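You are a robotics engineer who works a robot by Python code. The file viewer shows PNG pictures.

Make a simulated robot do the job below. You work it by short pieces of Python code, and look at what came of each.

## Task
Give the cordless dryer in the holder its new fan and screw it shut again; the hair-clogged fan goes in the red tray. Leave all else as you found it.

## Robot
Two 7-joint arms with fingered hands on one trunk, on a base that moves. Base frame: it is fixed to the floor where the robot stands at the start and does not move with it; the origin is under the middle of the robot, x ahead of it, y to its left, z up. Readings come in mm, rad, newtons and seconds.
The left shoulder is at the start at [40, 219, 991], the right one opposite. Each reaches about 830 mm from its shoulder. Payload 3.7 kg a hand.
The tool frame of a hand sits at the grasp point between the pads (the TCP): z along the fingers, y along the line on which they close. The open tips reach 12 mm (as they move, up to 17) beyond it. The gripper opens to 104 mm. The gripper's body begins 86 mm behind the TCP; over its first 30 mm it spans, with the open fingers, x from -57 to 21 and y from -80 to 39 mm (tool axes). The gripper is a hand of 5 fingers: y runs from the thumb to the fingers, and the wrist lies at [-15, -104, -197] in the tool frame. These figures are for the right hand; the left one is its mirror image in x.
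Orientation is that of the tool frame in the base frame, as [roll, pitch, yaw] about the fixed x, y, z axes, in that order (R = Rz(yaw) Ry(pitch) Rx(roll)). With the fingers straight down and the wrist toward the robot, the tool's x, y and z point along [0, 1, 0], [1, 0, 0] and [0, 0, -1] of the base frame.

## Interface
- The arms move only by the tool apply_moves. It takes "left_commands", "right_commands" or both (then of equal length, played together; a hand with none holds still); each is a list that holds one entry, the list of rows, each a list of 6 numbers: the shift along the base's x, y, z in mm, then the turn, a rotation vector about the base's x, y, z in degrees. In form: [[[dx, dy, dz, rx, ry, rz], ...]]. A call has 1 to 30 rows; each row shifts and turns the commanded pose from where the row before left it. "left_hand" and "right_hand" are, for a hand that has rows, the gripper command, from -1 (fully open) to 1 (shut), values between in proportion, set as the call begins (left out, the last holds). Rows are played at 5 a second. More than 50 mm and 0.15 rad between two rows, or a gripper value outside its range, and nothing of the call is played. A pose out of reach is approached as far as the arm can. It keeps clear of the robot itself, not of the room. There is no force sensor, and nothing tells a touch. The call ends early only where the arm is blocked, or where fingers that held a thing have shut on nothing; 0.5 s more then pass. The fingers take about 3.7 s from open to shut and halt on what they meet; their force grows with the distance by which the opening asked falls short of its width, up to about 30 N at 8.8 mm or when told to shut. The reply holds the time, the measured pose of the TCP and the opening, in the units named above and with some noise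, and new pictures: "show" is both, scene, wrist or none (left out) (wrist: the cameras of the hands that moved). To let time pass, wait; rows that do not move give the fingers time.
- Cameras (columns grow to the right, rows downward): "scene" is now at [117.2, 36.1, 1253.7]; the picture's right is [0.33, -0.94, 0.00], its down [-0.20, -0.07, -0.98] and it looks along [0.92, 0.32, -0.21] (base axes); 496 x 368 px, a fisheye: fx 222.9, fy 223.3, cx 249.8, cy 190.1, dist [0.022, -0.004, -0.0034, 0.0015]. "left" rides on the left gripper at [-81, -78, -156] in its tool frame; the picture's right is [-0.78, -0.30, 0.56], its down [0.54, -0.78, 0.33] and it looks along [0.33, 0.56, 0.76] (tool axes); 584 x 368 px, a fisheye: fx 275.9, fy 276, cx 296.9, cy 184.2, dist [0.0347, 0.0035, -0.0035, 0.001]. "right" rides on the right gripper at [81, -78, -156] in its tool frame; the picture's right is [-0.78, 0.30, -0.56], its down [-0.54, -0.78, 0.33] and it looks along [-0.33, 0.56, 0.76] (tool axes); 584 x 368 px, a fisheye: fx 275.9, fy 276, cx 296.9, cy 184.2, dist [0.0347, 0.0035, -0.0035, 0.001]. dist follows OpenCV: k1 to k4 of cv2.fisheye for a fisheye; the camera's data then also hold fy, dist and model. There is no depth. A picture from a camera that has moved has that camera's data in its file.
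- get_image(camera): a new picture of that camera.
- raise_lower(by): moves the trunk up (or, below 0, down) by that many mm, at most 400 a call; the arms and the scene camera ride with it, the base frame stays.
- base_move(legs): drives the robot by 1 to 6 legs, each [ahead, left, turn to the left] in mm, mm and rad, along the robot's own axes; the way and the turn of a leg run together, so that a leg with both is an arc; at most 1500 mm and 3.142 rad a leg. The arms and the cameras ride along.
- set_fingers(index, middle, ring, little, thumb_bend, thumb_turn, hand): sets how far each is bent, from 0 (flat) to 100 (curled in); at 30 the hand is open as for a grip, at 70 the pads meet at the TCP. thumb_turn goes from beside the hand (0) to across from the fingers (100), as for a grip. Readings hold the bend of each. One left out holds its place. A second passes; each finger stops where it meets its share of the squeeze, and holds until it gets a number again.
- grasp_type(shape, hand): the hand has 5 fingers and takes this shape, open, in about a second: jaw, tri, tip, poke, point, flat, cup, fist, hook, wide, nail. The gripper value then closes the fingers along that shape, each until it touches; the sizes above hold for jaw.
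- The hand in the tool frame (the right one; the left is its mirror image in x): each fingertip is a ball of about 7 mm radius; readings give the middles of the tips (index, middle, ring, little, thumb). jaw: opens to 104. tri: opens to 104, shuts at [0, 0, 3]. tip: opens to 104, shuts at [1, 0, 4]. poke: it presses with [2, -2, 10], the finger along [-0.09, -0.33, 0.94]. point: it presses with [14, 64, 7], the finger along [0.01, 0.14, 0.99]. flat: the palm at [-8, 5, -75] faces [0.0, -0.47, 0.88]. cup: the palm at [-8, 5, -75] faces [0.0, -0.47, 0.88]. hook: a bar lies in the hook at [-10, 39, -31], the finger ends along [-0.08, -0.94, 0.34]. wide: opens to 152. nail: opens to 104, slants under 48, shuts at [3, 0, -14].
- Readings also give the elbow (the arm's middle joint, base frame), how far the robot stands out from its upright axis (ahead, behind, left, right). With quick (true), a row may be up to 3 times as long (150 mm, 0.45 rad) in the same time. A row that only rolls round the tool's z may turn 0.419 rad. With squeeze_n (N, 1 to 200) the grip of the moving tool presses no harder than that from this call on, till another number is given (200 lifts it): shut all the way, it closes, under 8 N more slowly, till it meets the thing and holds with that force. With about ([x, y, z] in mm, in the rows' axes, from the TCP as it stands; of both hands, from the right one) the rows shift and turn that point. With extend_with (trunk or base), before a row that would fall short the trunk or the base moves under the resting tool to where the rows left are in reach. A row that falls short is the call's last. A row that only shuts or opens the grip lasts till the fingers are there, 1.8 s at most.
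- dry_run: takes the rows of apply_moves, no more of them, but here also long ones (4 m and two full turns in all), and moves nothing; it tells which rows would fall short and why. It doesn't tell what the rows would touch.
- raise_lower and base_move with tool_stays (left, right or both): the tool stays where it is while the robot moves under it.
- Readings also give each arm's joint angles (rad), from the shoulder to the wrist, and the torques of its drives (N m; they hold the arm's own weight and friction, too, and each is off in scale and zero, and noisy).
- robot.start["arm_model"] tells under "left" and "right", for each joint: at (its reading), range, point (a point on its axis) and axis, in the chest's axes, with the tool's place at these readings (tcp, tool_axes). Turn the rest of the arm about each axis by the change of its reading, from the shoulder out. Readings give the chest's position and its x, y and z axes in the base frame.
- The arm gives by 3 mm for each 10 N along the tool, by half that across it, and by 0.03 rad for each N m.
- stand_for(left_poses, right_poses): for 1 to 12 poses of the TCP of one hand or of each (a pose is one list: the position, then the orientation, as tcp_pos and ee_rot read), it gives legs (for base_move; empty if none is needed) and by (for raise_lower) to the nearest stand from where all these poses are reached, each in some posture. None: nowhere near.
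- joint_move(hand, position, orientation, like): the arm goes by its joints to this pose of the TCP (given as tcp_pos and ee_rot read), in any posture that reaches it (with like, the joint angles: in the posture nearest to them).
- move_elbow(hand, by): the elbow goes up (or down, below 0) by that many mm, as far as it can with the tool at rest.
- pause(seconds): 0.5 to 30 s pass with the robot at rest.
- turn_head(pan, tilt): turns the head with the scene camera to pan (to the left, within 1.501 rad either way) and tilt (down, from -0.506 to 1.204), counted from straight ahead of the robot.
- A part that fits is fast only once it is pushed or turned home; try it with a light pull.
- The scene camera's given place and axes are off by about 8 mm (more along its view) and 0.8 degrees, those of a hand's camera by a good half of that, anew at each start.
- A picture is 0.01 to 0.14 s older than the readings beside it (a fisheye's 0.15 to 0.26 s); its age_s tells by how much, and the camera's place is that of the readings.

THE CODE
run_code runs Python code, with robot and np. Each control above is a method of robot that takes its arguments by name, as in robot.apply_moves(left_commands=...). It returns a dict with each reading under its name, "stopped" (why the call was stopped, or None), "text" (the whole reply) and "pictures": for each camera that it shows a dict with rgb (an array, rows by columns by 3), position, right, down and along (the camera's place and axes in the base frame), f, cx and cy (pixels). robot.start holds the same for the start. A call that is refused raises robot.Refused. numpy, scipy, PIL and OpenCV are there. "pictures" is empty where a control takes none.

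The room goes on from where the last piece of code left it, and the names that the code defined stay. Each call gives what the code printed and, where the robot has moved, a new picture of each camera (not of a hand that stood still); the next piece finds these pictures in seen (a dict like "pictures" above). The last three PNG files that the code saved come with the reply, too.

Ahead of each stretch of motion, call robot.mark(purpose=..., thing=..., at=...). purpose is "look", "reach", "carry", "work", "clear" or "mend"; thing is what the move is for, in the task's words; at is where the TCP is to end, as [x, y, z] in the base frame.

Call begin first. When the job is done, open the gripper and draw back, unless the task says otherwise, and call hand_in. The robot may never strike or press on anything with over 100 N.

Request:
begin()

```text
The code runs in /workdir/runs/start0.
time_s: 0.0
left_tcp_pos: [350.4, 327.3, 1138.5]
left_ee_rot: [-3.14, 0.001, 1.572]
left_width: 103.6
left_shape: jaw
left_bend: [30.0, 30.0, 30.0, 30.0, 30.0, 97.0]
left_fingertips: [[-6.3, 58.5, 2.6], [10.4, 59.2, 3.7], [28.2, 60.3, 0.6], [43.4, 56.5, -18.8], [-0.3, -58.9, 1.7]]
left_joint angles: [0.175, 2.231, 0.562, 1.758, 2.138, -1.461, 0.49]
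left_joint torques: [4.39, 7.88, 3.81, -4.68, -0.36, 0.61, 0.03]
left_elbow: [21.1, 461.3, 1198.3]
right_tcp_pos: [293.0, -10.5, 1216.4]
right_ee_rot: [-3.14, -0.002, 1.568]
right_width: 103.7
right_shape: jaw
right_bend: [30.0, 30.0, 30.0, 30.0, 30.0, 97.0]
right_fingertips: [[6.0, 58.2, 2.9], [-11.3, 59.2, 4.8], [-27.5, 58.4, -0.4], [-43.3, 57.3, -19.4], [-0.2, -59.1, 2.1]]
right_joint angles: [2.576, 0.243, -1.243, 1.431, -1.25, 2.011, -1.82]
right_joint torques: [8.27, 1.8, 2.55, -3.47, -0.73, -0.24, 0.0]
right_elbow: [200.7, -276.1, 1261.9]
trunk travel left (down, up): [-228.0, 243.0]
robot x, y, heading: [-1.3, -4.2, 0.002]
stands out: [427.0, 428.0, 543.0, 347.0]
chest position: [-0.1, 1.1, 990.3]
chest axes: [[1.0, 0.0, 0.0003], [0.0, 1.0, -0.0014], [-0.0003, 0.0014, 1.0]]
head pan, tilt: [0.339, 0.215]
at 0 s; pictures: scene, right, left
```

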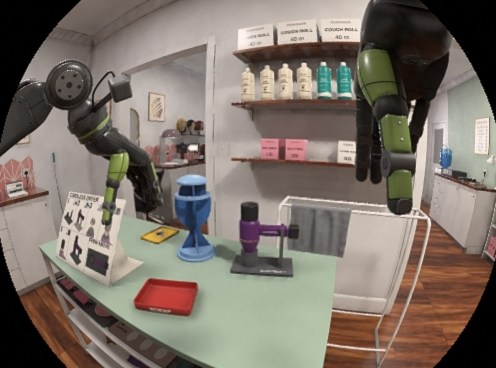

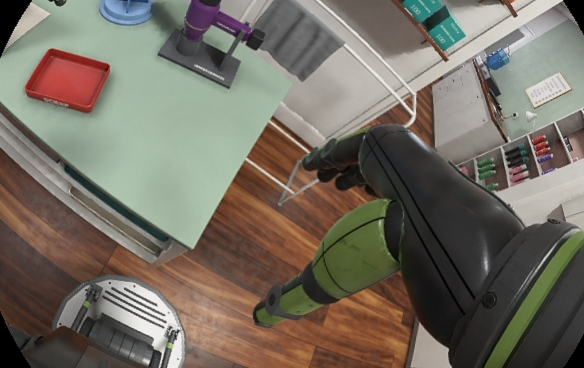

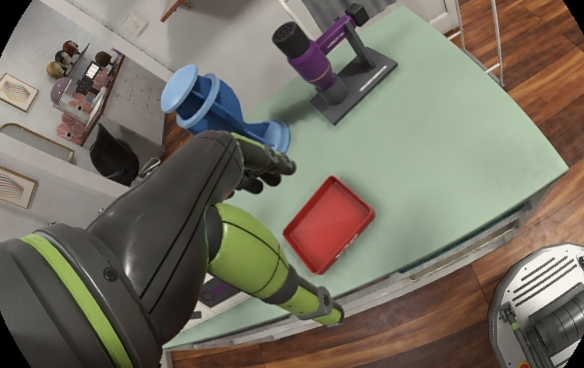

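```python
import cv2, json
from PIL import Image
S=robot.start
print(S.keys())
for k,v in S['pictures'].items():
    print(k,{a:b for a,b in v.items() if a!='rgb'})
def up(rgb,box=None,s=4,name='a.png'):
    im=Image.fromarray(rgb)
    if box: im=im.crop(box)
    im=im.resize((int(im.width*s),int(im.height*s)),Image.LANCZOS); im.save(name)
up(S['pictures']['scene']['rgb'],(30,160,340,330),5,'a.png')
up(S['pictures']['left']['rgb'],(150,0,420,290),4,'b.png')
print(json.dumps(S['arm_model'],default=lambda x:x.tolist()))
```

```text
dict_keys(['stopped', 'text', 'time_s', 'left_tcp_pos', 'left_ee_rot', 'left_width', 'left_shape', 'left_bend', 'left_fingertips', 'left_joint angles', 'left_joint torques', 'left_elbow', 'right_tcp_pos', 'right_ee_rot', 'right_width', 'right_shape', 'right_bend', 'right_fingertips', 'right_joint angles', 'right_joint torques', 'right_elbow', 'trunk travel left (down, up)', 'robot x, y, heading', 'stands out', 'chest position', 'chest axes', 'head pan, tilt', 'pictures', 'arm_model'])
scene {'position': array([ 117.2,   36.1, 1253.7]), 'right': array([ 0.3319, -0.9433,  0.0015]), 'down': array([-0.2014, -0.0724, -0.9768]), 'along': array([ 0.9216,  0.3239, -0.214 ]), 'f': 222.9, 'cx': 249.8, 'cy': 190.1, 'fy': 223.3, 'dist': array([ 0.022 , -0.004 , -0.0034,  0.0015]), 'model': 'fisheye', 'age_s': 0.231}
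right {'position': array([ 216.6,   70.7, 1372.2]), 'right': array([ 0.2954, -0.7768,  0.5562]), 'down': array([-0.777 , -0.5341, -0.3334]), 'along': array([ 0.556 , -0.3337, -0.7613]), 'f': 275.9, 'cx': 296.9, 'cy': 184.2, 'fy': 276.0, 'dist': array([ 0.0347,  0.0035, -0.0035,  0.001 ]), 'model': 'fisheye', 'age_s': 0.188}
left {'position': array([ 273.7,  246.9, 1294.8]), 'right': array([-0.295 , -0.7766, -0.5567]), 'down': array([-0.7771,  0.534 , -0.3331]), 'along': array([ 0.556 ,  0.3344, -0.7611]), 'f': 275.9, 'cx': 296.9, 'cy': 184.2, 'fy': 276.0, 'dist': array([ 0.0347,  0.0035, -0.0035,  0.001 ]), 'model': 'fisheye', 'age_s': 0.204}
{"left": {"at": [0.17418, 2.23018, 0.56182, 1.75702, 2.13803, -1.46049, 0.48991], "range": [[-1.15192, 2.96706], [-0.40143, 2.56563], [-2.56563, 2.56563], [0.03491, 2.51327], [-2.86234, 2.86234], [-2.00713, 2.00713], [-3.00197, 3.00197]], "point": [[40.3, 149.2, 0.8], [40.3, 217.7, 0.9], [30.2, 292.8, 58.4], [21.9, 461.6, 203.9], [94.5, 432.1, 259.0], [247.2, 338.9, 346.4], [280.3, 339.0, 302.5]], "axis": [[0.0, -1.0, -0.0014], [0.9849, -0.0002, 0.1731], [0.106, -0.7895, -0.6046], [0.6405, 0.5193, -0.5658], [-0.7671, 0.4678, -0.4391], [-0.3751, -0.8822, -0.2846], [-0.6017, -0.0019, 0.7987]], "slides": [false, false, false, false, false, false, false], "tcp": [351.7, 324.4, 149.1], "tool_axes": [[-0.0009, 1.0, 0.0017], [1.0, 0.0009, -0.0001], [-0.0001, 0.0017, -1.0]]}, "right": {"at": [2.5768, 0.24312, -1.24215, 1.43082, -1.24931, 2.0101, -1.81968], "range": [[-1.15192, 2.96706], [-0.40143, 2.56563], [-2.56563, 2.56563], [0.03491, 2.51327], [-2.86234, 2.86234], [-2.00713, 2.00713], [-3.00197, 3.00197]], "point": [[40.3, -152.0, 0.4], [40.3, -220.6, 0.3], [89.8, -243.6, 78.2], [202.2, -279.0, 267.5], [205.7, -204.3, 327.4], [190.5, -30.0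, 422.5], [223.6, -29.9, 378.5]], "axis": [[0.0, -1.0, -0.0014], [0.8445, 0.0008, -0.5355], [0.5198, -0.242, 0.8193], [-0.8409, -0.3139, 0.4408], [-0.0765, 0.8754, 0.4774], [-0.774, 0.2497, -0.5819], [0.6014, 0.0025, -0.7989]], "slides": [false, false, false, false, false, false, false], "tcp": [294.9, -14.3, 225.2], "tool_axes": [[0.0013, 1.0, 0.0041], [1.0, -0.0013, -0.0005], [-0.0005, 0.0041, -1.0]]}}
at 0 s; pictures: a.png, b.png
```

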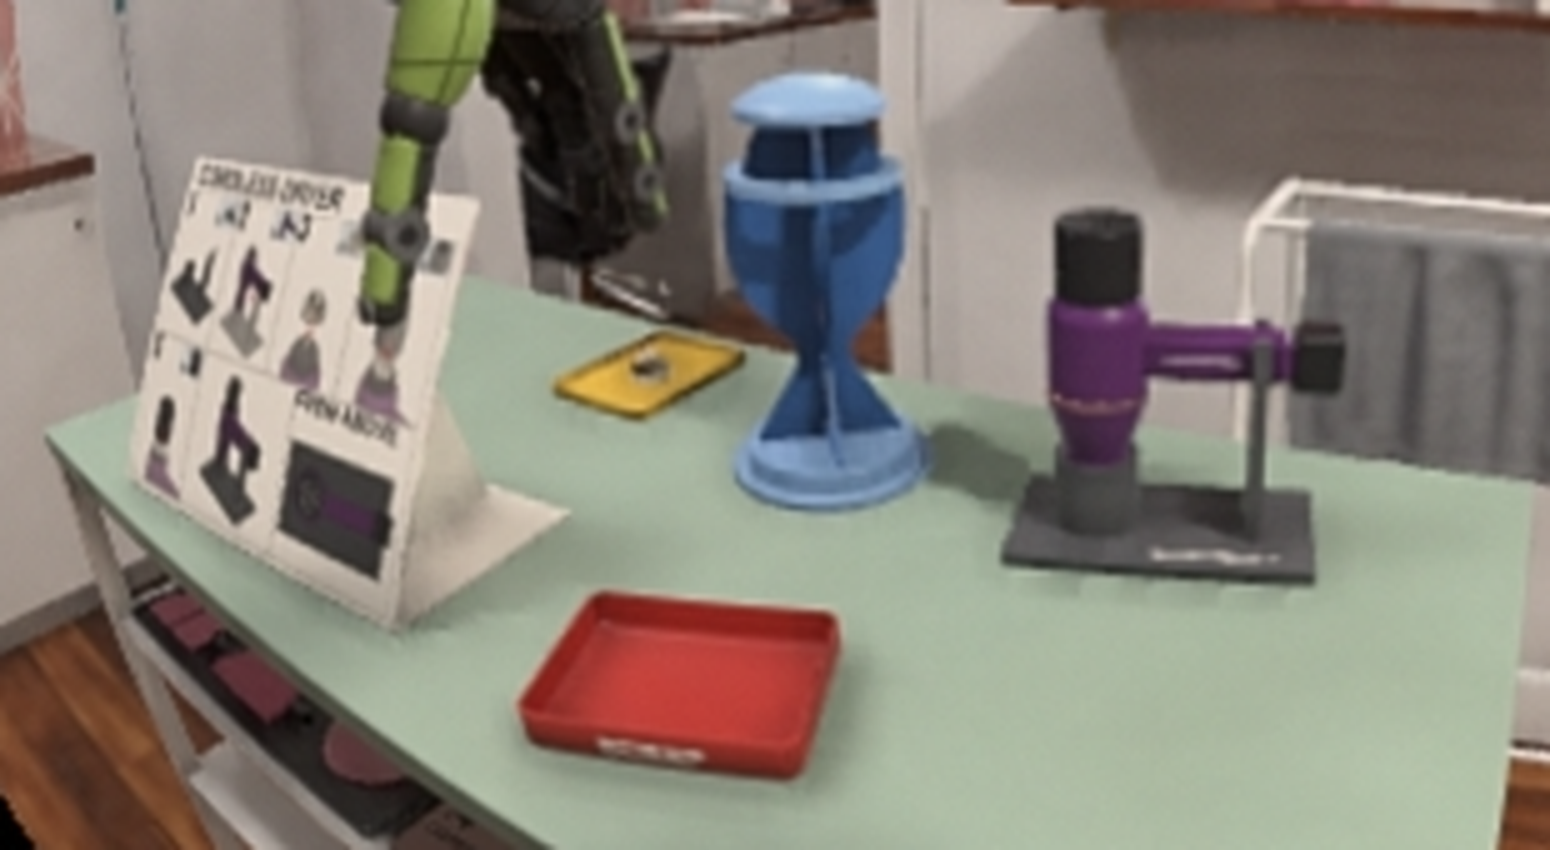

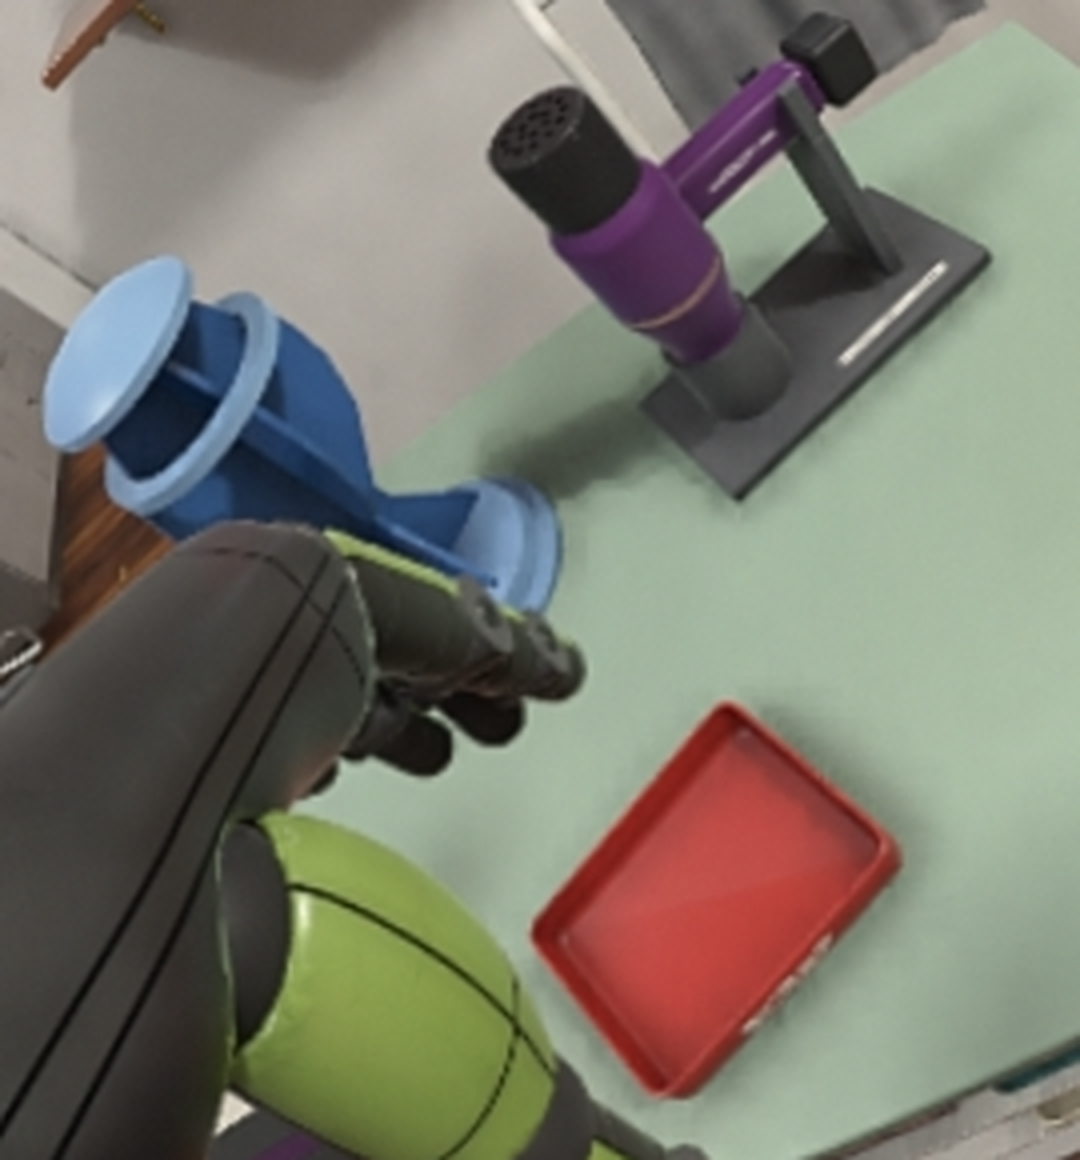

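```python
from scipy.spatial.transform import Rotation as Rot
from scipy.optimize import least_squares
def Kmat(p): return np.array([[p['f'],0,p['cx']],[0,p['fy'],p['cy']],[0,0,1.]])
def Rcam(p): return np.stack([p['right'],p['down'],p['along']],1)
def ray(p,uv):
    x=(uv[0]-p['cx'])/p['f']; y=(uv[1]-p['cy'])/p['fy']; td=np.hypot(x,y); k=p['dist']; t=td
    for i in range(20):
        t-= (t*(1+k[0]*t**2+k[1]*t**4+k[2]*t**6+k[3]*t**8)-td)/(1+3*k[0]*t**2+5*k[1]*t**4+7*k[2]*t**6+9*k[3]*t**8)
    d=np.array([np.sin(t)*x/max(td,1e-9),np.sin(t)*y/max(td,1e-9),np.cos(t)])
    d=Rcam(p)@d
    return np.array(p['position'],float), d/np.linalg.norm(d)
def proj(p,X):
    X=np.asarray(X,float); c=(X-p['position'])@Rcam(p)
    r=np.hypot(c[...,0],c[...,1]); t=np.arctan2(r,c[...,2]); k=p['dist']
    td=t*(1+k[0]*t**2+k[1]*t**4+k[2]*t**6+k[3]*t**8)
    s=td/np.maximum(r,1e-9)
    return np.stack([p['cx']+p['f']*c[...,0]*s,p['cy']+p['fy']*c[...,1]*s],-1)
def tri(*obs):
    A=np.zeros((3,3));b=np.zeros(3);rs=[]
    for p,uv in obs:
        o,d=ray(p,uv);M=np.eye(3)-np.outer(d,d);A+=M;b+=M@o;rs.append((o,d))
    X=np.linalg.solve(A,b)
    return X.round(1),[round(float(np.linalg.norm(np.cross(X-o,d))),1) for o,d in rs]
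def onz(p,uv,z):
    o,d=ray(p,uv);return (o+d*(z-o[2])/d[2]).round(1)
P=S['pictures'];sc,lf,rt=P['scene'],P['left'],P['right']
A=lambda x,y:(30+x/5-.5,160+y/5-.5)
B=lambda x,y:(150+x/4-.5,y/4-.5)
print('cap top',tri((sc,A(1098,222)),(lf,B(538,130))))
print('holder FL',tri((sc,A(1003,556)),(lf,B(740,492)),(rt,(158,53))))
print('holder FR',tri((sc,A(1314,574)),(lf,B(990,255)),(rt,(230,86))))
print('tray FR',tri((sc,A(803,742)),(lf,B(898,855)),(rt,(90,106))))
print('tray BR',tri((sc,A(838,612)),(lf,B(728,703)),(rt,(110,65))))
print('tray FL',tri((sc,A(520,708)),(lf,B(660,1093)),(rt,(25,89))))
print('blue top',tri((sc,A(808,92)),(lf,B(115,352))))
print('table near right',tri((lf,(568,168)),(rt,(192,248))))
print('table far right',tri((lf,(402,5)),(rt,(292,82)),(sc,(336,257))))
```

```text
cap top (array([ 756.4,  266.9, 1055.3]), [5.9, 5.9])
holder FL (array([685.4, 309. , 847.1]), [4.9, 3.9, 6.2])
holder FR (array([737.5, 112.5, 838.5]), [5.4, 8.7, 7.4])
tray FR (array([455.5, 319.5, 865. ]), [8.5, 8.2, 4.1])
tray BR (array([564.5, 360.9, 864.4]), [5.5, 4.7, 3.8])
tray FL (array([405.5, 465. , 863.9]), [3.0, 0.6, 3.2])
blue top (array([ 734.2,  469.6, 1131. ]), [8.1, 8.1])
table near right (array([341.5,  -7. , 816.9]), [2.8, 2.8])
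table far right (array([936.6, -34.3, 817.8]), [7.8, 11.9, 7.2])
at 0 s; pictures: none, as the robot has not moved
```

```python
for n,uv in dict(fan=A(650,375),y1=A(556,395),y2=A(645,418),y3=A(745,357),y4=A(662,335),signL=A(133,482),signR=A(392,628),signB=A(570,514),tabL=A(47,432),blue=A(832,470),hFL=A(1003,565),hFR=A(1314,583),tabfarR=(336,257),tabedge=A(550,848)).items():
    print(n,onz(sc,uv,830))
for uv in [(568,168),(400,268),(170,345),(402,5)]: print(onz(lf,uv,830))
for uv in [(192,248),(0,108),(292,82)]: print(onz(rt,uv,830))
def avg(cam,n=6):
    ps=[robot.get_image(camera=cam) for i in range(n)]
    ps=[p['pictures'][cam] if 'pictures' in p else p for p in ps]
    q=dict(ps[0]); q['rgb']=np.mean([p['rgb'].astype(float) for p in ps],0).round().astype(np.uint8)
    for k in ['position','right','down','along']: q[k]=np.mean([p[k] for p in ps],0)
    return q
s0=avg('scene');l0=avg('left');r0=avg('right')
up(s0['rgb'],(40,180,150,295),10,'a.png')
up(s0['rgb'],None,3,'b.png')
```

```text
fan [854.9 755.5 830. ]
y1 [774.8 807.  830. ]
y2 [777.9 694.4 830. ]
y3 [933.3 696.9 830. ]
y4 [943.4 816.  830. ]
signL [ 419.8 1022.1  830. ]
signR [439.9 633.8 830. ]
signB [618.3 633.5 830. ]
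tabL [ 401.1 1222.3  830. ]
blue [770.6 490.5 830. ]
hFL [699.4 310.5 830. ]
hFR [743.6 107.5 830. ]
tabfarR [912.8 -39.2 830. ]
tabedge [357.8 405.5 830. ]
[337.    0.9 830. ]
[351.8 330.5 830. ]
[ 392.1 1017.1  830. ]
[907.  -25.1 830. ]
[341.3  -5.9 830. ]
[348.6 505.4 830. ]
[934.  -24.6 830. ]
at 0 s; pictures: a.png, b.png
```

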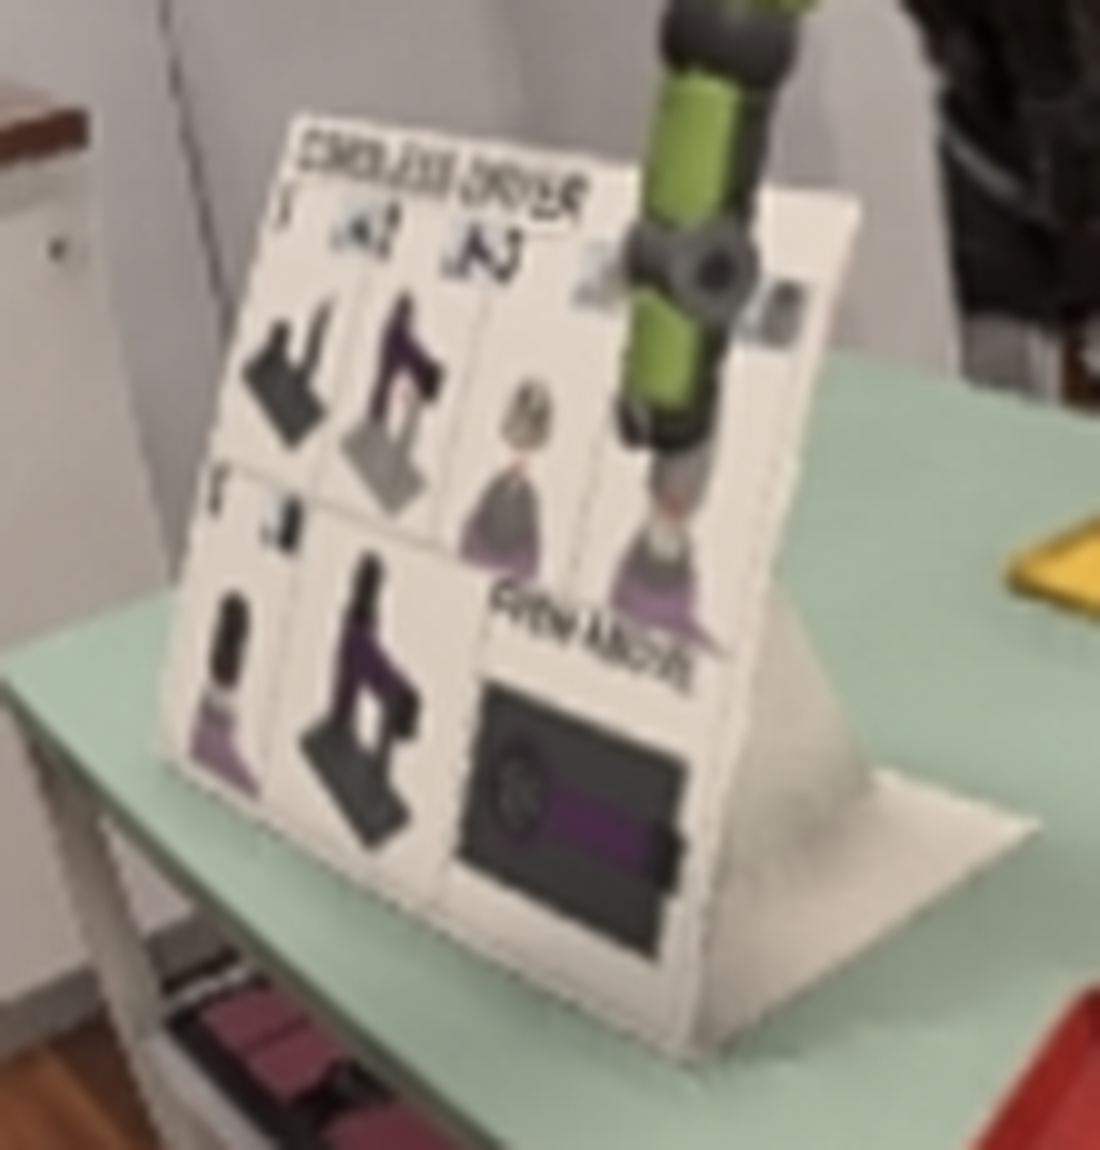

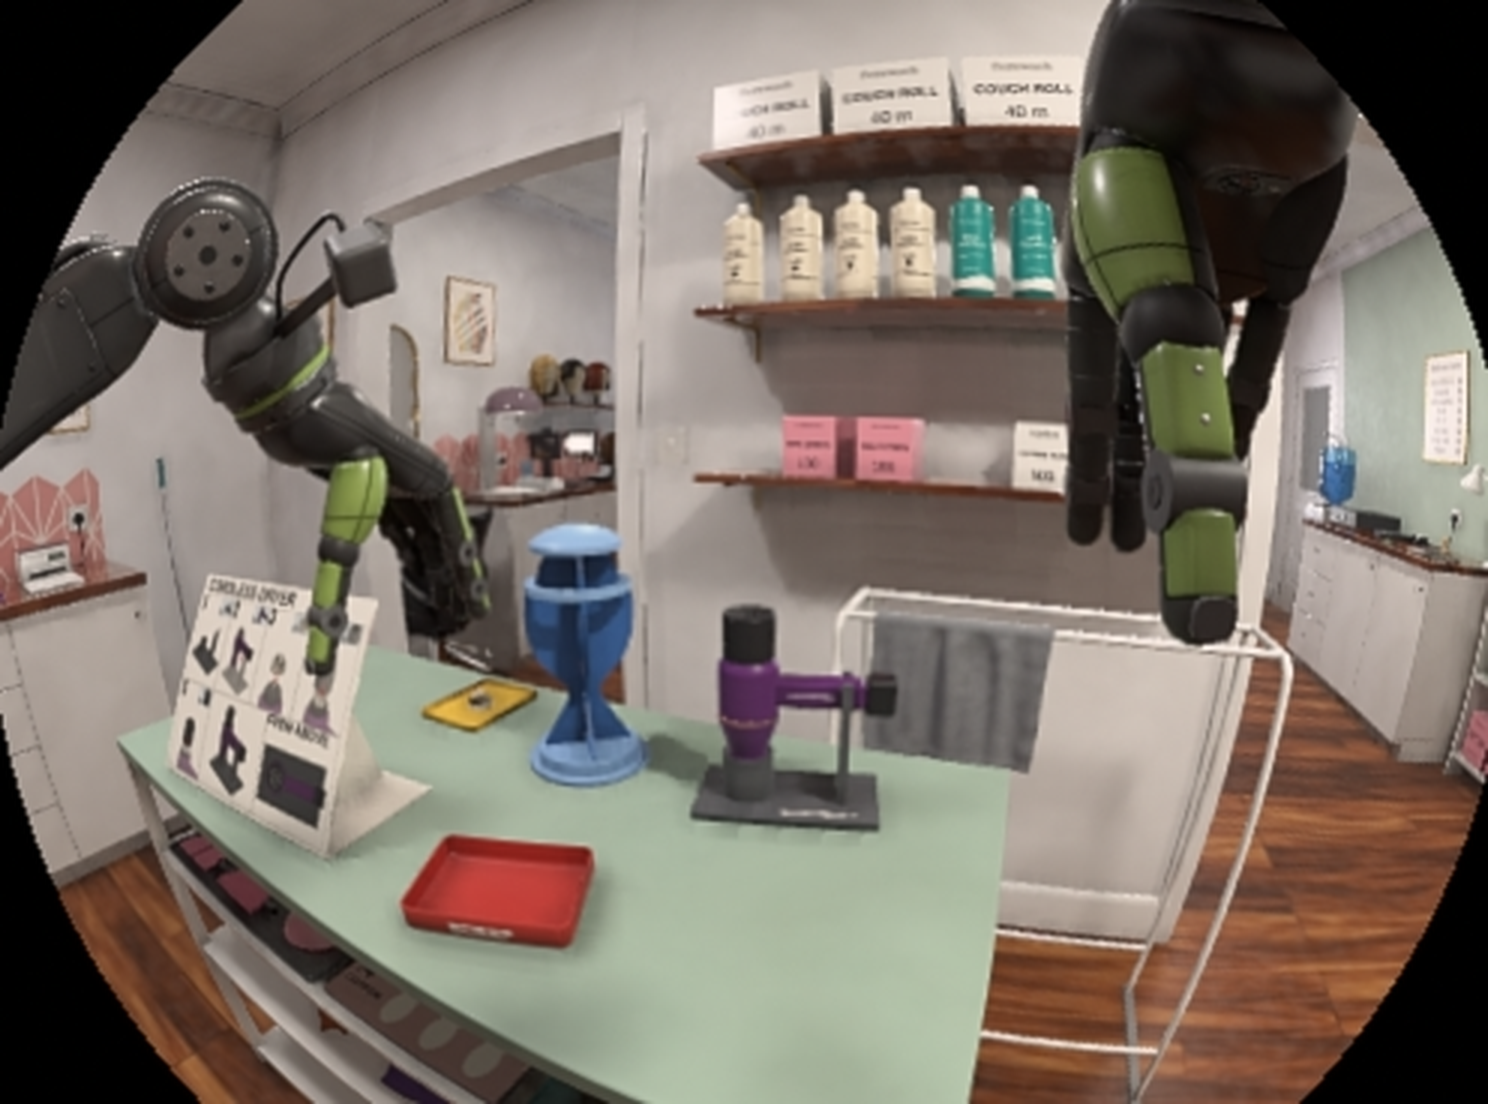

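```python
up(r0['rgb'],(0,80,300,368),4,'a.png')
up(l0['rgb'],(284,80,584,368),4,'b.png')
print(robot.stand_for(right_poses=[[756,267,1035,np.pi,0,np.pi/2]]))
print(robot.stand_for(left_poses=[[756,267,1035,np.pi,0,np.pi/2]]))
print(robot.stand_for(left_poses=[[855,755,850,np.pi,0,np.pi/2]]))
```

```text
{'stopped': None, 'text': 'legs: [[75.0, 225.0, 0.0], [0.0, 0.0, 0.524]]\nby: 200.0', 'legs': [[75.0, 225.0, 0.0], [0.0, 0.0, 0.524]], 'by': 200.0, 'pictures': {}}
{'stopped': None, 'text': 'legs: [[75.0, 150.0, 0.0], [0.0, 0.0, -0.262]]\nby: 200.0', 'legs': [[75.0, 150.0, 0.0], [0.0, 0.0, -0.262]], 'by': 200.0, 'pictures': {}}
{'stopped': None, 'text': 'legs: [[75.0, 600.0, 0.0], [0.0, 0.0, -1.047]]\nby: 0.0', 'legs': [[75.0, 600.0, 0.0], [0.0, 0.0, -1.047]], 'by': 0.0, 'pictures': {}}
at 0 s; pictures: scene, a.png, b.png
```

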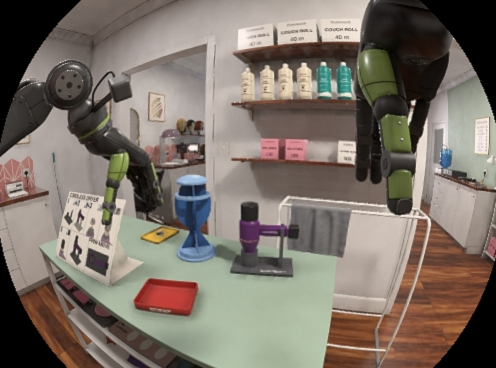

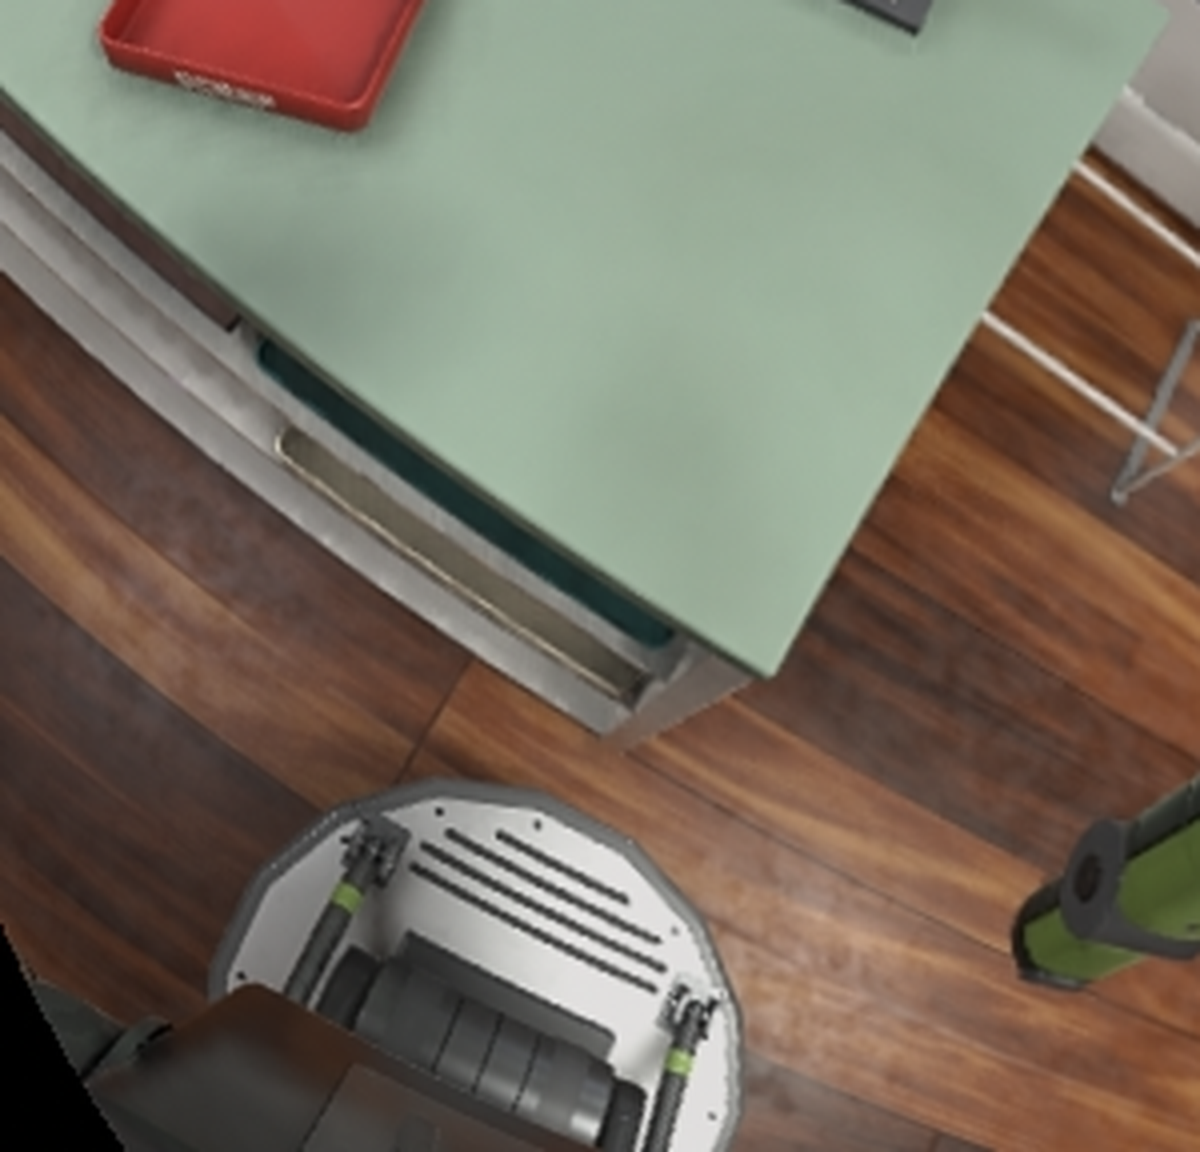

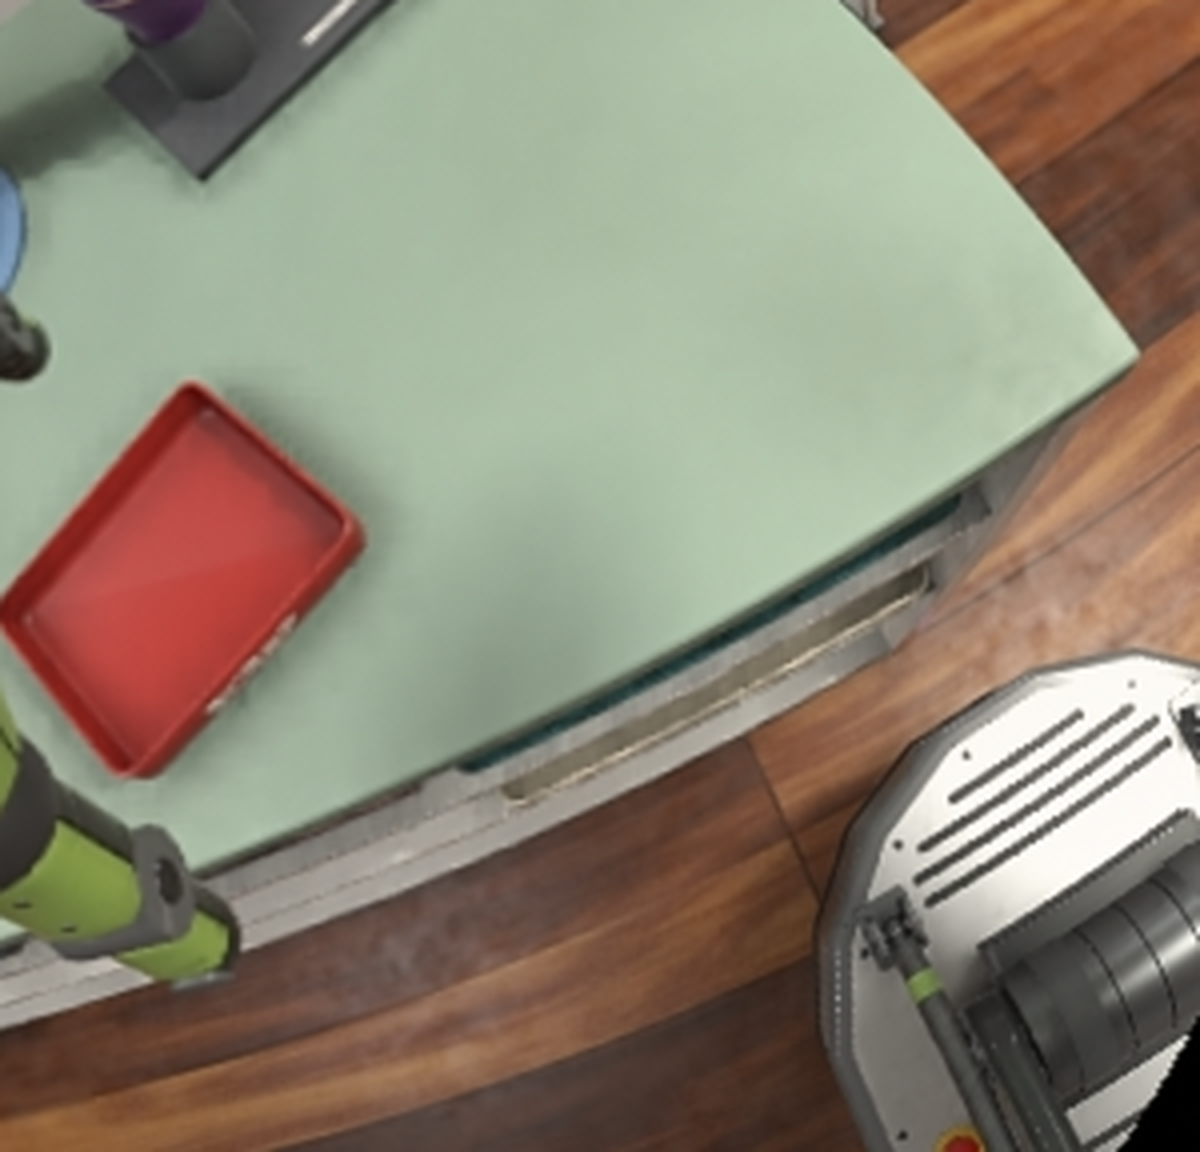

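```python
Ra=lambda x,y:(x/4-.5,80+y/4-.5); La=lambda x,y:(284+x/4-.5,80+y/4-.5)
print(tri((r0,Ra(538,824)),(l0,La(966,754))), tri((r0,Ra(675,931)),(l0,La(1132,684))), tri((r0,Ra(440,811)),(l0,La(898,845))))
for z in (200,300):
    print([onz(r0,Ra(*u),z) for u in [(625,835),(540,792),(440,778),(215,965),(742,1040),(705,920)]])
print('shelf corner',tri((r0,Ra(602,735)),(l0,La(892,648))))
print('leg',onz(r0,Ra(625,750),0))
AM=S['arm_model']
def fk(side,q,full=False):
    m=AM[side];R=np.eye(3);t=np.zeros(3);pts=[]
    for i in range(7):
        a=np.array(m['axis'][i]);a=a/np.linalg.norm(a);p=np.array(m['point'][i])
        pts.append(R@p+t)
        Ri=Rot.from_rotvec(a*(q[i]-m['at'][i])).as_matrix()
        t=R@(p-Ri@p)+t;R=R@Ri
    T=R@np.array(m['tcp'])+t;Rt=R@np.array(m['tool_axes']).T
    return (T,Rt,pts) if full else (T,Rt)
for s in ('left','right'):
    T,R,pts=fk(s,np.zeros(7),True);print(T.round(),R.round(2),np.round(pts))
```

```text
(array([227.7,  50.5, 306.3]), [3.3, 3.3]) (array([ 196.9, -101.5,  306.4]), [4.9, 4.9]) (array([193.9, 133.3, 298.7]), [3.3, 3.3])
[array([264.3, -34.5, 200. ]), array([261.2,  59.7, 200. ]), array([223.2, 152.5, 200. ]), array([-49.7, 264.9, 200. ]), array([ 125.8, -227.4,  200. ]), array([ 223.6, -143.7,  200. ])]
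[array([260.2, -25.5, 300. ]), array([257.4,  60.6, 300. ]), array([222.7, 145.6, 300. ]), array([-27. , 248.4, 300. ]), array([ 133.6, -202. ,  300. ]), array([ 223. , -125.4,  300. ])]
shelf corner (array([344.5,  30.4, 147.5]), [3.6, 3.6])
leg [361.7  -7.9   0. ]
[   5.  204. -830.] [[-0.   0.8 -0.6]
 [ 1.   0.   0. ]
 [ 0.  -0.6 -0.8]] [[  40.  149.    1.]
 [  40.  218.    1.]
 [  40.  218.  -94.]
 [  60.  218. -316.]
 [  40.  218. -410.]
 [  40.  219. -609.]
 [  40.  219. -664.]]
[   5. -204. -830.] [[ 0.   0.8 -0.6]
 [ 1.   0.   0. ]
 [ 0.  -0.6 -0.8]] [[  40. -152.    0.]
 [  40. -221.    0.]
 [  40. -220.  -95.]
 [  60. -220. -317.]
 [  40. -220. -411.]
 [  40. -220. -610.]
 [  40. -220. -665.]]
at 0 s; pictures: none, as the robot has not moved
```

```python
def Rdown(psi):
    p=np.radians(psi);return np.array([[-np.sin(p),np.cos(p),0],[np.cos(p),np.sin(p),0],[0,0,-1.]]).T
def Rz(a): return Rot.from_euler('z',a,degrees=True).as_matrix()
_ax={s:[np.array(a)/np.linalg.norm(a) for a in AM[s]['axis']] for s in AM}
def rod(a,t):
    K=np.array([[0,-a[2],a[1]],[a[2],0,-a[0]],[-a[1],a[0],0]]);return np.eye(3)+np.sin(t)*K+(1-np.cos(t))*K@K
def fkj(side,q):
    m=AM[side];R=np.eye(3);t=np.zeros(3);pts=[];axs=[]
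    for i in range(7):
        a=_ax[side][i];p=np.array(m['point'][i]);pts.append(R@p+t);axs.append(R@a)
        Ri=rod(a,q[i]-m['at'][i]);t=R@(p-Ri@p)+t;R=R@Ri
    T=R@np.array(m['tcp'])+t;Rt=R@np.array(m['tool_axes']).T
    pts=np.array(pts);axs=np.array(axs)
    J=np.vstack([np.cross(axs,T-pts).T/300,axs.T])
    return T,Rt,pts,J
def ik(side,stand,pos,R,q0,it=60):
    x,y,h,z=stand;Rb=Rz(h);pc=Rb.T@(np.array(pos,float)-[x,y,z]);Rc=Rb.T@R
    rg=np.array(AM[side]['range']);mid=rg.mean(1);half=(rg[:,1]-rg[:,0])/2;q=np.array(q0,float)
    for k in range(it):
        T,Rt,pts,J=fkj(side,q)
        e=np.r_[(pc-T)/300,Rot.from_matrix(Rc@Rt.T).as_rotvec()]
        Ji=J.T@np.linalg.inv(J@J.T+1e-3*np.eye(6))
        u=(q-mid)/half
        dq=Ji@e+((np.eye(7)-np.linalg.pinv(J)@J)@(-0.15*u**7) if k<it-12 else 0)
        n=np.abs(dq).max()
        if n>.3:dq*=.3/n
        q=np.clip(q+dq,rg[:,0]+.03,rg[:,1]-.03)
    return q,np.linalg.norm(e),(Rb@pts.T).T+[x,y,z]
def yawrange(side,stand,pos):
    q0,e,pts=ik(side,stand,pos,Rdown(0),AM[side]['at'],80)
    if e>.005:return None
    out=[]
    for sg in(-1,1):
        q=q0;last=0
        for a in range(10,270,10):
            q,e,pts=ik(side,stand,pos,Rdown(sg*a),q,25)
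            if e>.005:break
            last=sg*a
        out.append(last)
    return out
for h in(-25,-40,-60):
  for y in (130,230,320):
    print(h,y,[yawrange('left',(65,y,h,z),(765,267,1035)) for z in(1100,1160,1220)])
```

```text
-25 130 [[-80, 50], [-70, 60], [-60, 60]]
-25 230 [[-70, 20], [-60, 20], [-50, 10]]
-25 320 [None, None, None]
-40 130 [[-110, 110], [-110, 120], [-120, 110]]
-40 230 [[-110, 80], [-100, 80], [-100, 80]]
-40 320 [[-100, 40], [-90, 40], [-80, 40]]
-60 130 [[-110, 140], [-120, 150], [-130, 160]]
-60 230 [[-110, 120], [-130, 140], [-140, 60]]
-60 320 [[-120, 110], [-130, 120], [-140, 40]]
at 0 s; pictures: none, as the robot has not moved
```

```python
robot.mark(purpose="look",thing="the way to the cordless dryer",at=[350,327,1138])
r=robot.turn_head(pan=0.93,tilt=0.55)
s1=avg('scene')
up(s1['rgb'],None,3,'a.png')
```

```text
at 1 s; pictures: scene, a.png
```

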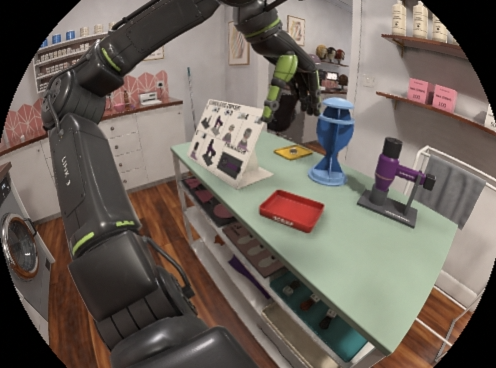

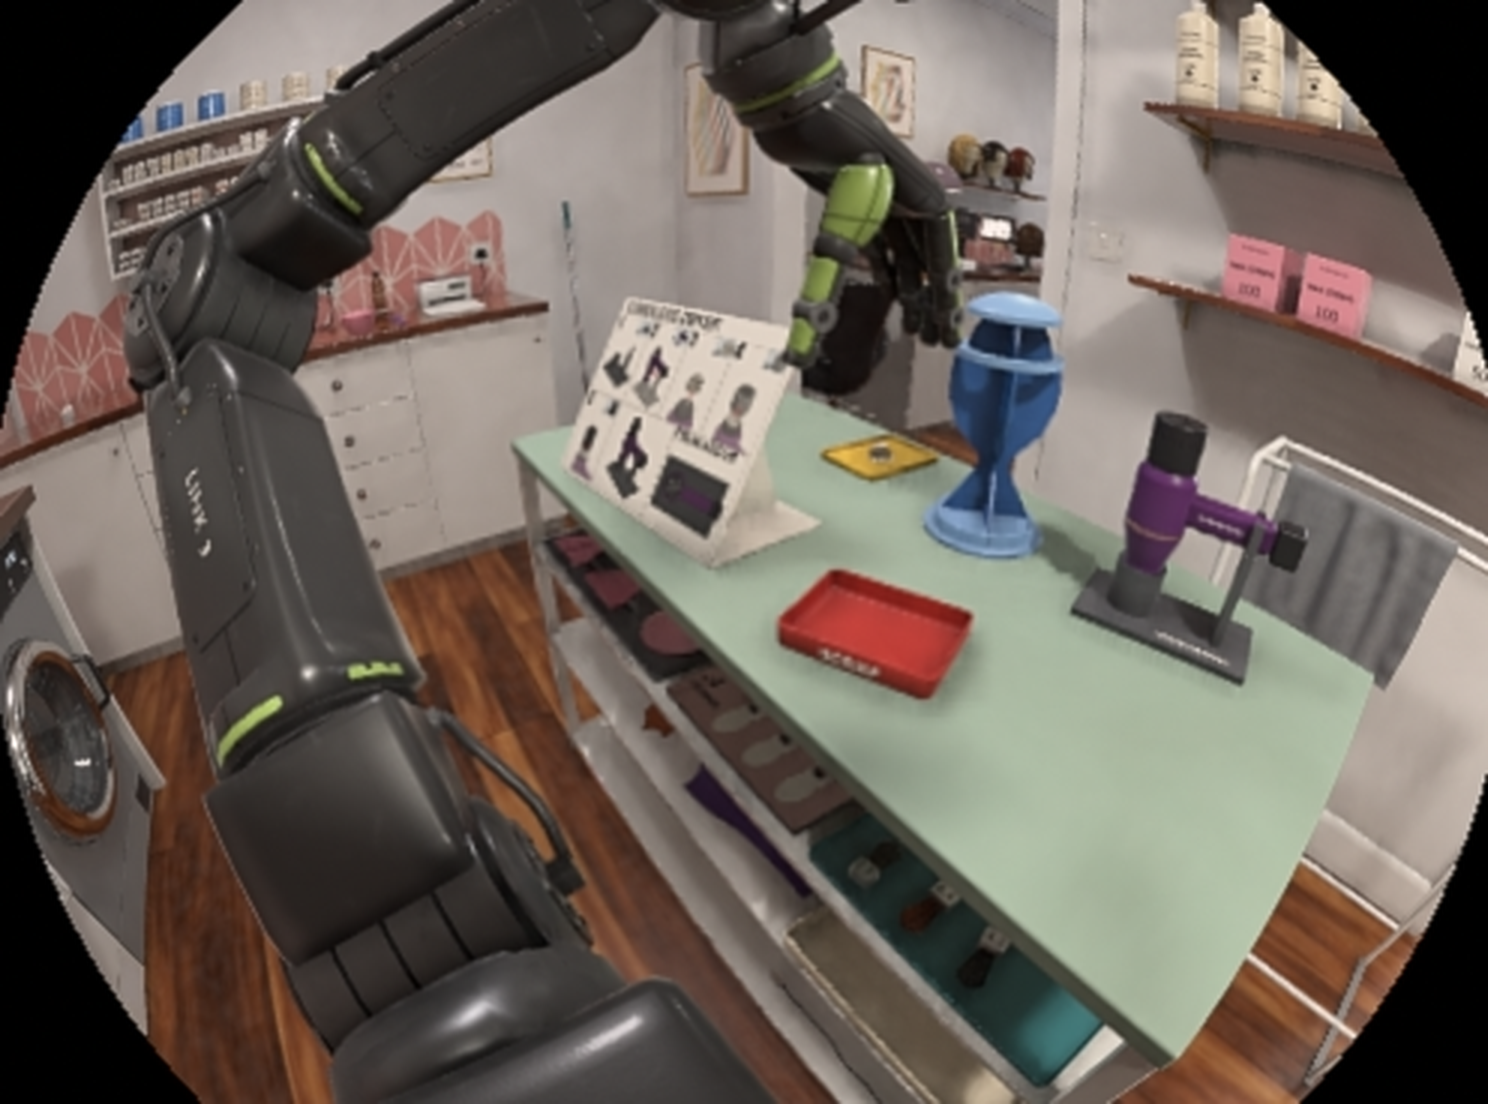

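```python
print(s1['position'],onz(s1,(49,343),0),onz(s1,(10,163),880),onz(s1,(54,260),0),onz(s1,(130,192),0))
def view(p,target,fov=20,n=700,upv=(0,0,1)):
    # virtual pinhole view toward target
    o=np.array(p['position']);a=np.array(target,float)-o;a/=np.linalg.norm(a)
    r=np.cross(a,upv);r/=np.linalg.norm(r);d=np.cross(a,r);f=n/2/np.tan(np.radians(fov/2))
    u,v=np.meshgrid(np.arange(n)-n/2,np.arange(n)-n/2)
    X=o+a*f+u[...,None]*r+v[...,None]*d;m=proj(p,X).astype(np.float32)
    img=cv2.remap(p['rgb'],m[...,0],m[...,1],cv2.INTER_LANCZOS4)
    return dict(img=img,o=o,a=a,r=r,d=d,f=f,n=n,p=p)
def vpix(V,x,y): return proj(V['p'],V['o']+V['a']*V['f']+(x-V['n']/2)*V['r']+(y-V['n']/2)*V['d'])
def vproj(V,X):
    c=np.asarray(X,float)-V['o'];return np.stack([V['n']/2+V['f']*(c@V['r'])/(c@V['a']),V['n']/2+V['f']*(c@V['d'])/(c@V['a'])],-1)
def save(img,name): Image.fromarray(img).save(name)
src=np.float32([[627,297],[805,328],[712,565],[563,467]])/3-.33
H=cv2.getPerspectiveTransform(src,np.float32([[0,0],[1200,0],[1200,850],[0,850]]))
save(cv2.warpPerspective(s1['rgb'],H,(1200,850),flags=cv2.INTER_LANCZOS4),'a.png')
```

```text
[  78.7   80.9 1219.7] [-822.8  964.1    0. ] [-751.6 1858.5  880. ] [-755.5 1761.5    0. ] [ 158.6 2456.5    0. ]
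at 1 s; pictures: a.png
```

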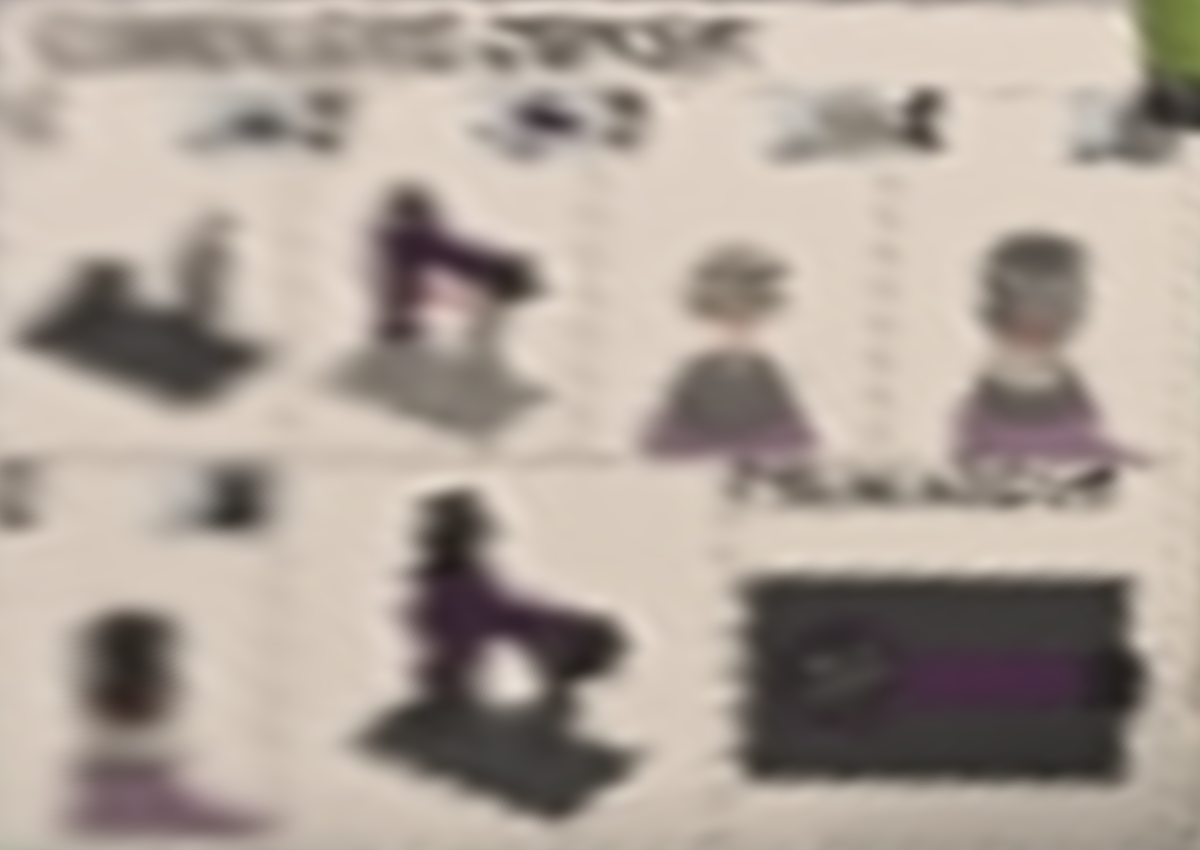

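```python
def leg_to(cur,x,y,hdeg):
    th=np.radians(hdeg)-cur[2];c,s=np.cos(cur[2]),np.sin(cur[2])
    d=np.array([[c,s],[-s,c]])@np.array([x-cur[0],y-cur[1]])
    V=np.eye(2) if abs(th)<1e-6 else np.array([[np.sin(th),-(1-np.cos(th))],[1-np.cos(th),np.sin(th)]])/th
    v=np.linalg.solve(V,d);return [float(v[0]),float(v[1]),float(th)]
robot.mark(purpose="reach",thing="the cordless dryer's cap",at=[535,155,1308])
r=robot.raise_lower(by=170)
s2=avg('scene');l2=avg('left');r2=avg('right')
lg=leg_to(r['robot x, y, heading'],52,170,-45);print(lg)
r=robot.base_move(legs=[lg]);print(r['text'])
s3=avg('scene');l3=avg('left');r3=avg('right')
```

```text
[-17.692862720393247, 186.1252489571022, -0.7873981633974483]
time_s: 6.9
left_tcp_pos: [536.4, 166.2, 1308.1]
left_ee_rot: [3.14, 0.005, 0.789]
left_width: 103.6
left_shape: jaw
left_bend: [30.0, 30.0, 30.0, 30.0, 30.0, 97.0]
left_fingertips: [[-6.3, 58.5, 2.6], [10.4, 59.2, 3.7], [28.2, 60.3, 0.6], [43.4, 56.5, -18.8], [-0.3, -58.9, 1.7]]
left_joint angles: [0.175, 2.227, 0.564, 1.758, 2.136, -1.461, 0.492]
left_joint torques: [4.17, 8.4, 4.29, -4.59, -0.23, 0.7, 0.07]
left_elbow: [399.1, 494.5, 1362.1]
right_tcp_pos: [258.6, -35.5, 1384.5]
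right_ee_rot: [-3.141, 0.001, 0.785]
right_width: 103.7
right_shape: jaw
right_bend: [30.0, 30.0, 30.0, 30.0, 30.0, 97.0]
right_fingertips: [[6.0, 58.2, 2.9], [-11.3, 59.2, 4.8], [-27.5, 58.4, -0.4], [-43.3, 57.3, -19.4], [-0.2, -59.1, 2.1]]
right_joint angles: [2.574, 0.243, -1.241, 1.433, -1.251, 2.012, -1.819]
right_joint torques: [8.27, 2.63, 2.86, -3.58, -0.68, -0.19, -0.07]
right_elbow: [1.6, -160.9, 1428.2]
trunk travel left (down, up): [-399.0, 73.0]
robot x, y, heading: [55.5, 177.7, -0.783]
stands out: [428.0, 345.0, 545.0, 346.0]
chest position: [57.4, 181.5, 1161.2]
chest axes: [[0.7085, -0.7057, -0.0004], [0.7057, 0.7085, -0.0022], [0.0018, 0.0013, 1.0]]
head pan, tilt: [0.929, 0.548]
at 7 s; pictures: scene, right, left
```

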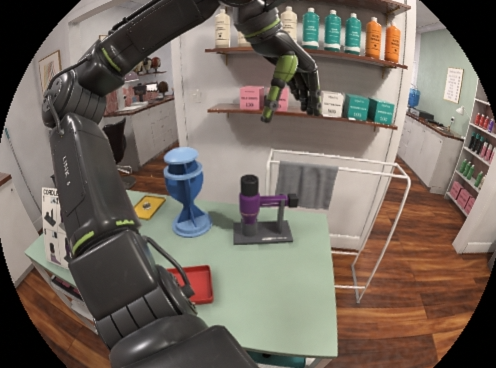

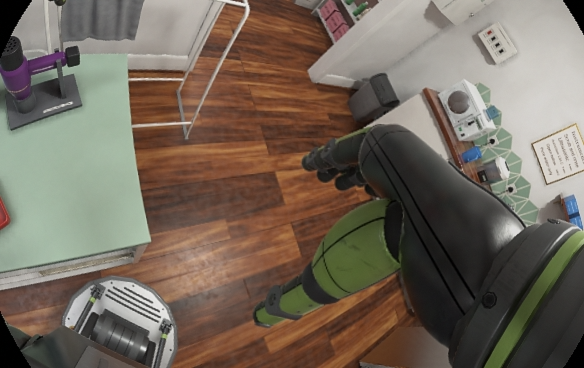

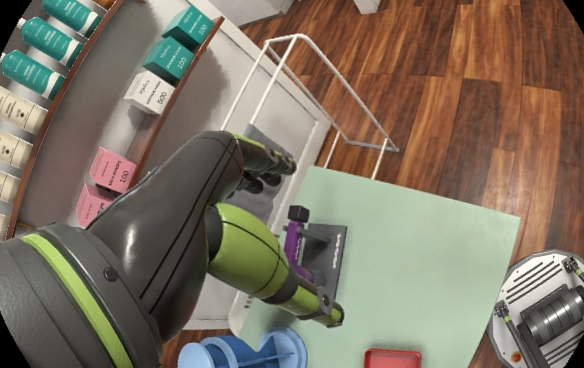

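```python
C=np.array([765,267,1030.])
def grid(ps,target,fov,n=500,cols=3,name='a.png',gain=1.0,draw=None):
    Vs=[view(p,target,fov if np.isscalar(fov) else fov[i],n) for i,p in enumerate(ps)]
    rows=(len(ps)+cols-1)//cols;G=np.zeros((rows*n,min(cols,len(ps))*n,3),np.uint8)
    for i,V in enumerate(Vs):
        im=(255*(V['img']/255.)**(1/gain)).astype(np.uint8).copy()
        if draw is not None:
            for X in draw:
                for u in np.atleast_2d(vproj(V,X)): cv2.circle(im,(int(round(u[0])),int(round(u[1]))),1,(0,255,0),-1)
        G[i//cols*n:(i//cols+1)*n,i%cols*n:(i%cols+1)*n]=im
    save(G,name)
    def px(x,y):
        i=int(y//n)*cols+int(x//n);return (ps[i],vpix(Vs[i],x%n,y%n))
    return px
px=grid([l0,l2,s0,s3,r3,r2],C,16,gain=1.6)
```

```text
at 7 s; pictures: a.png
```

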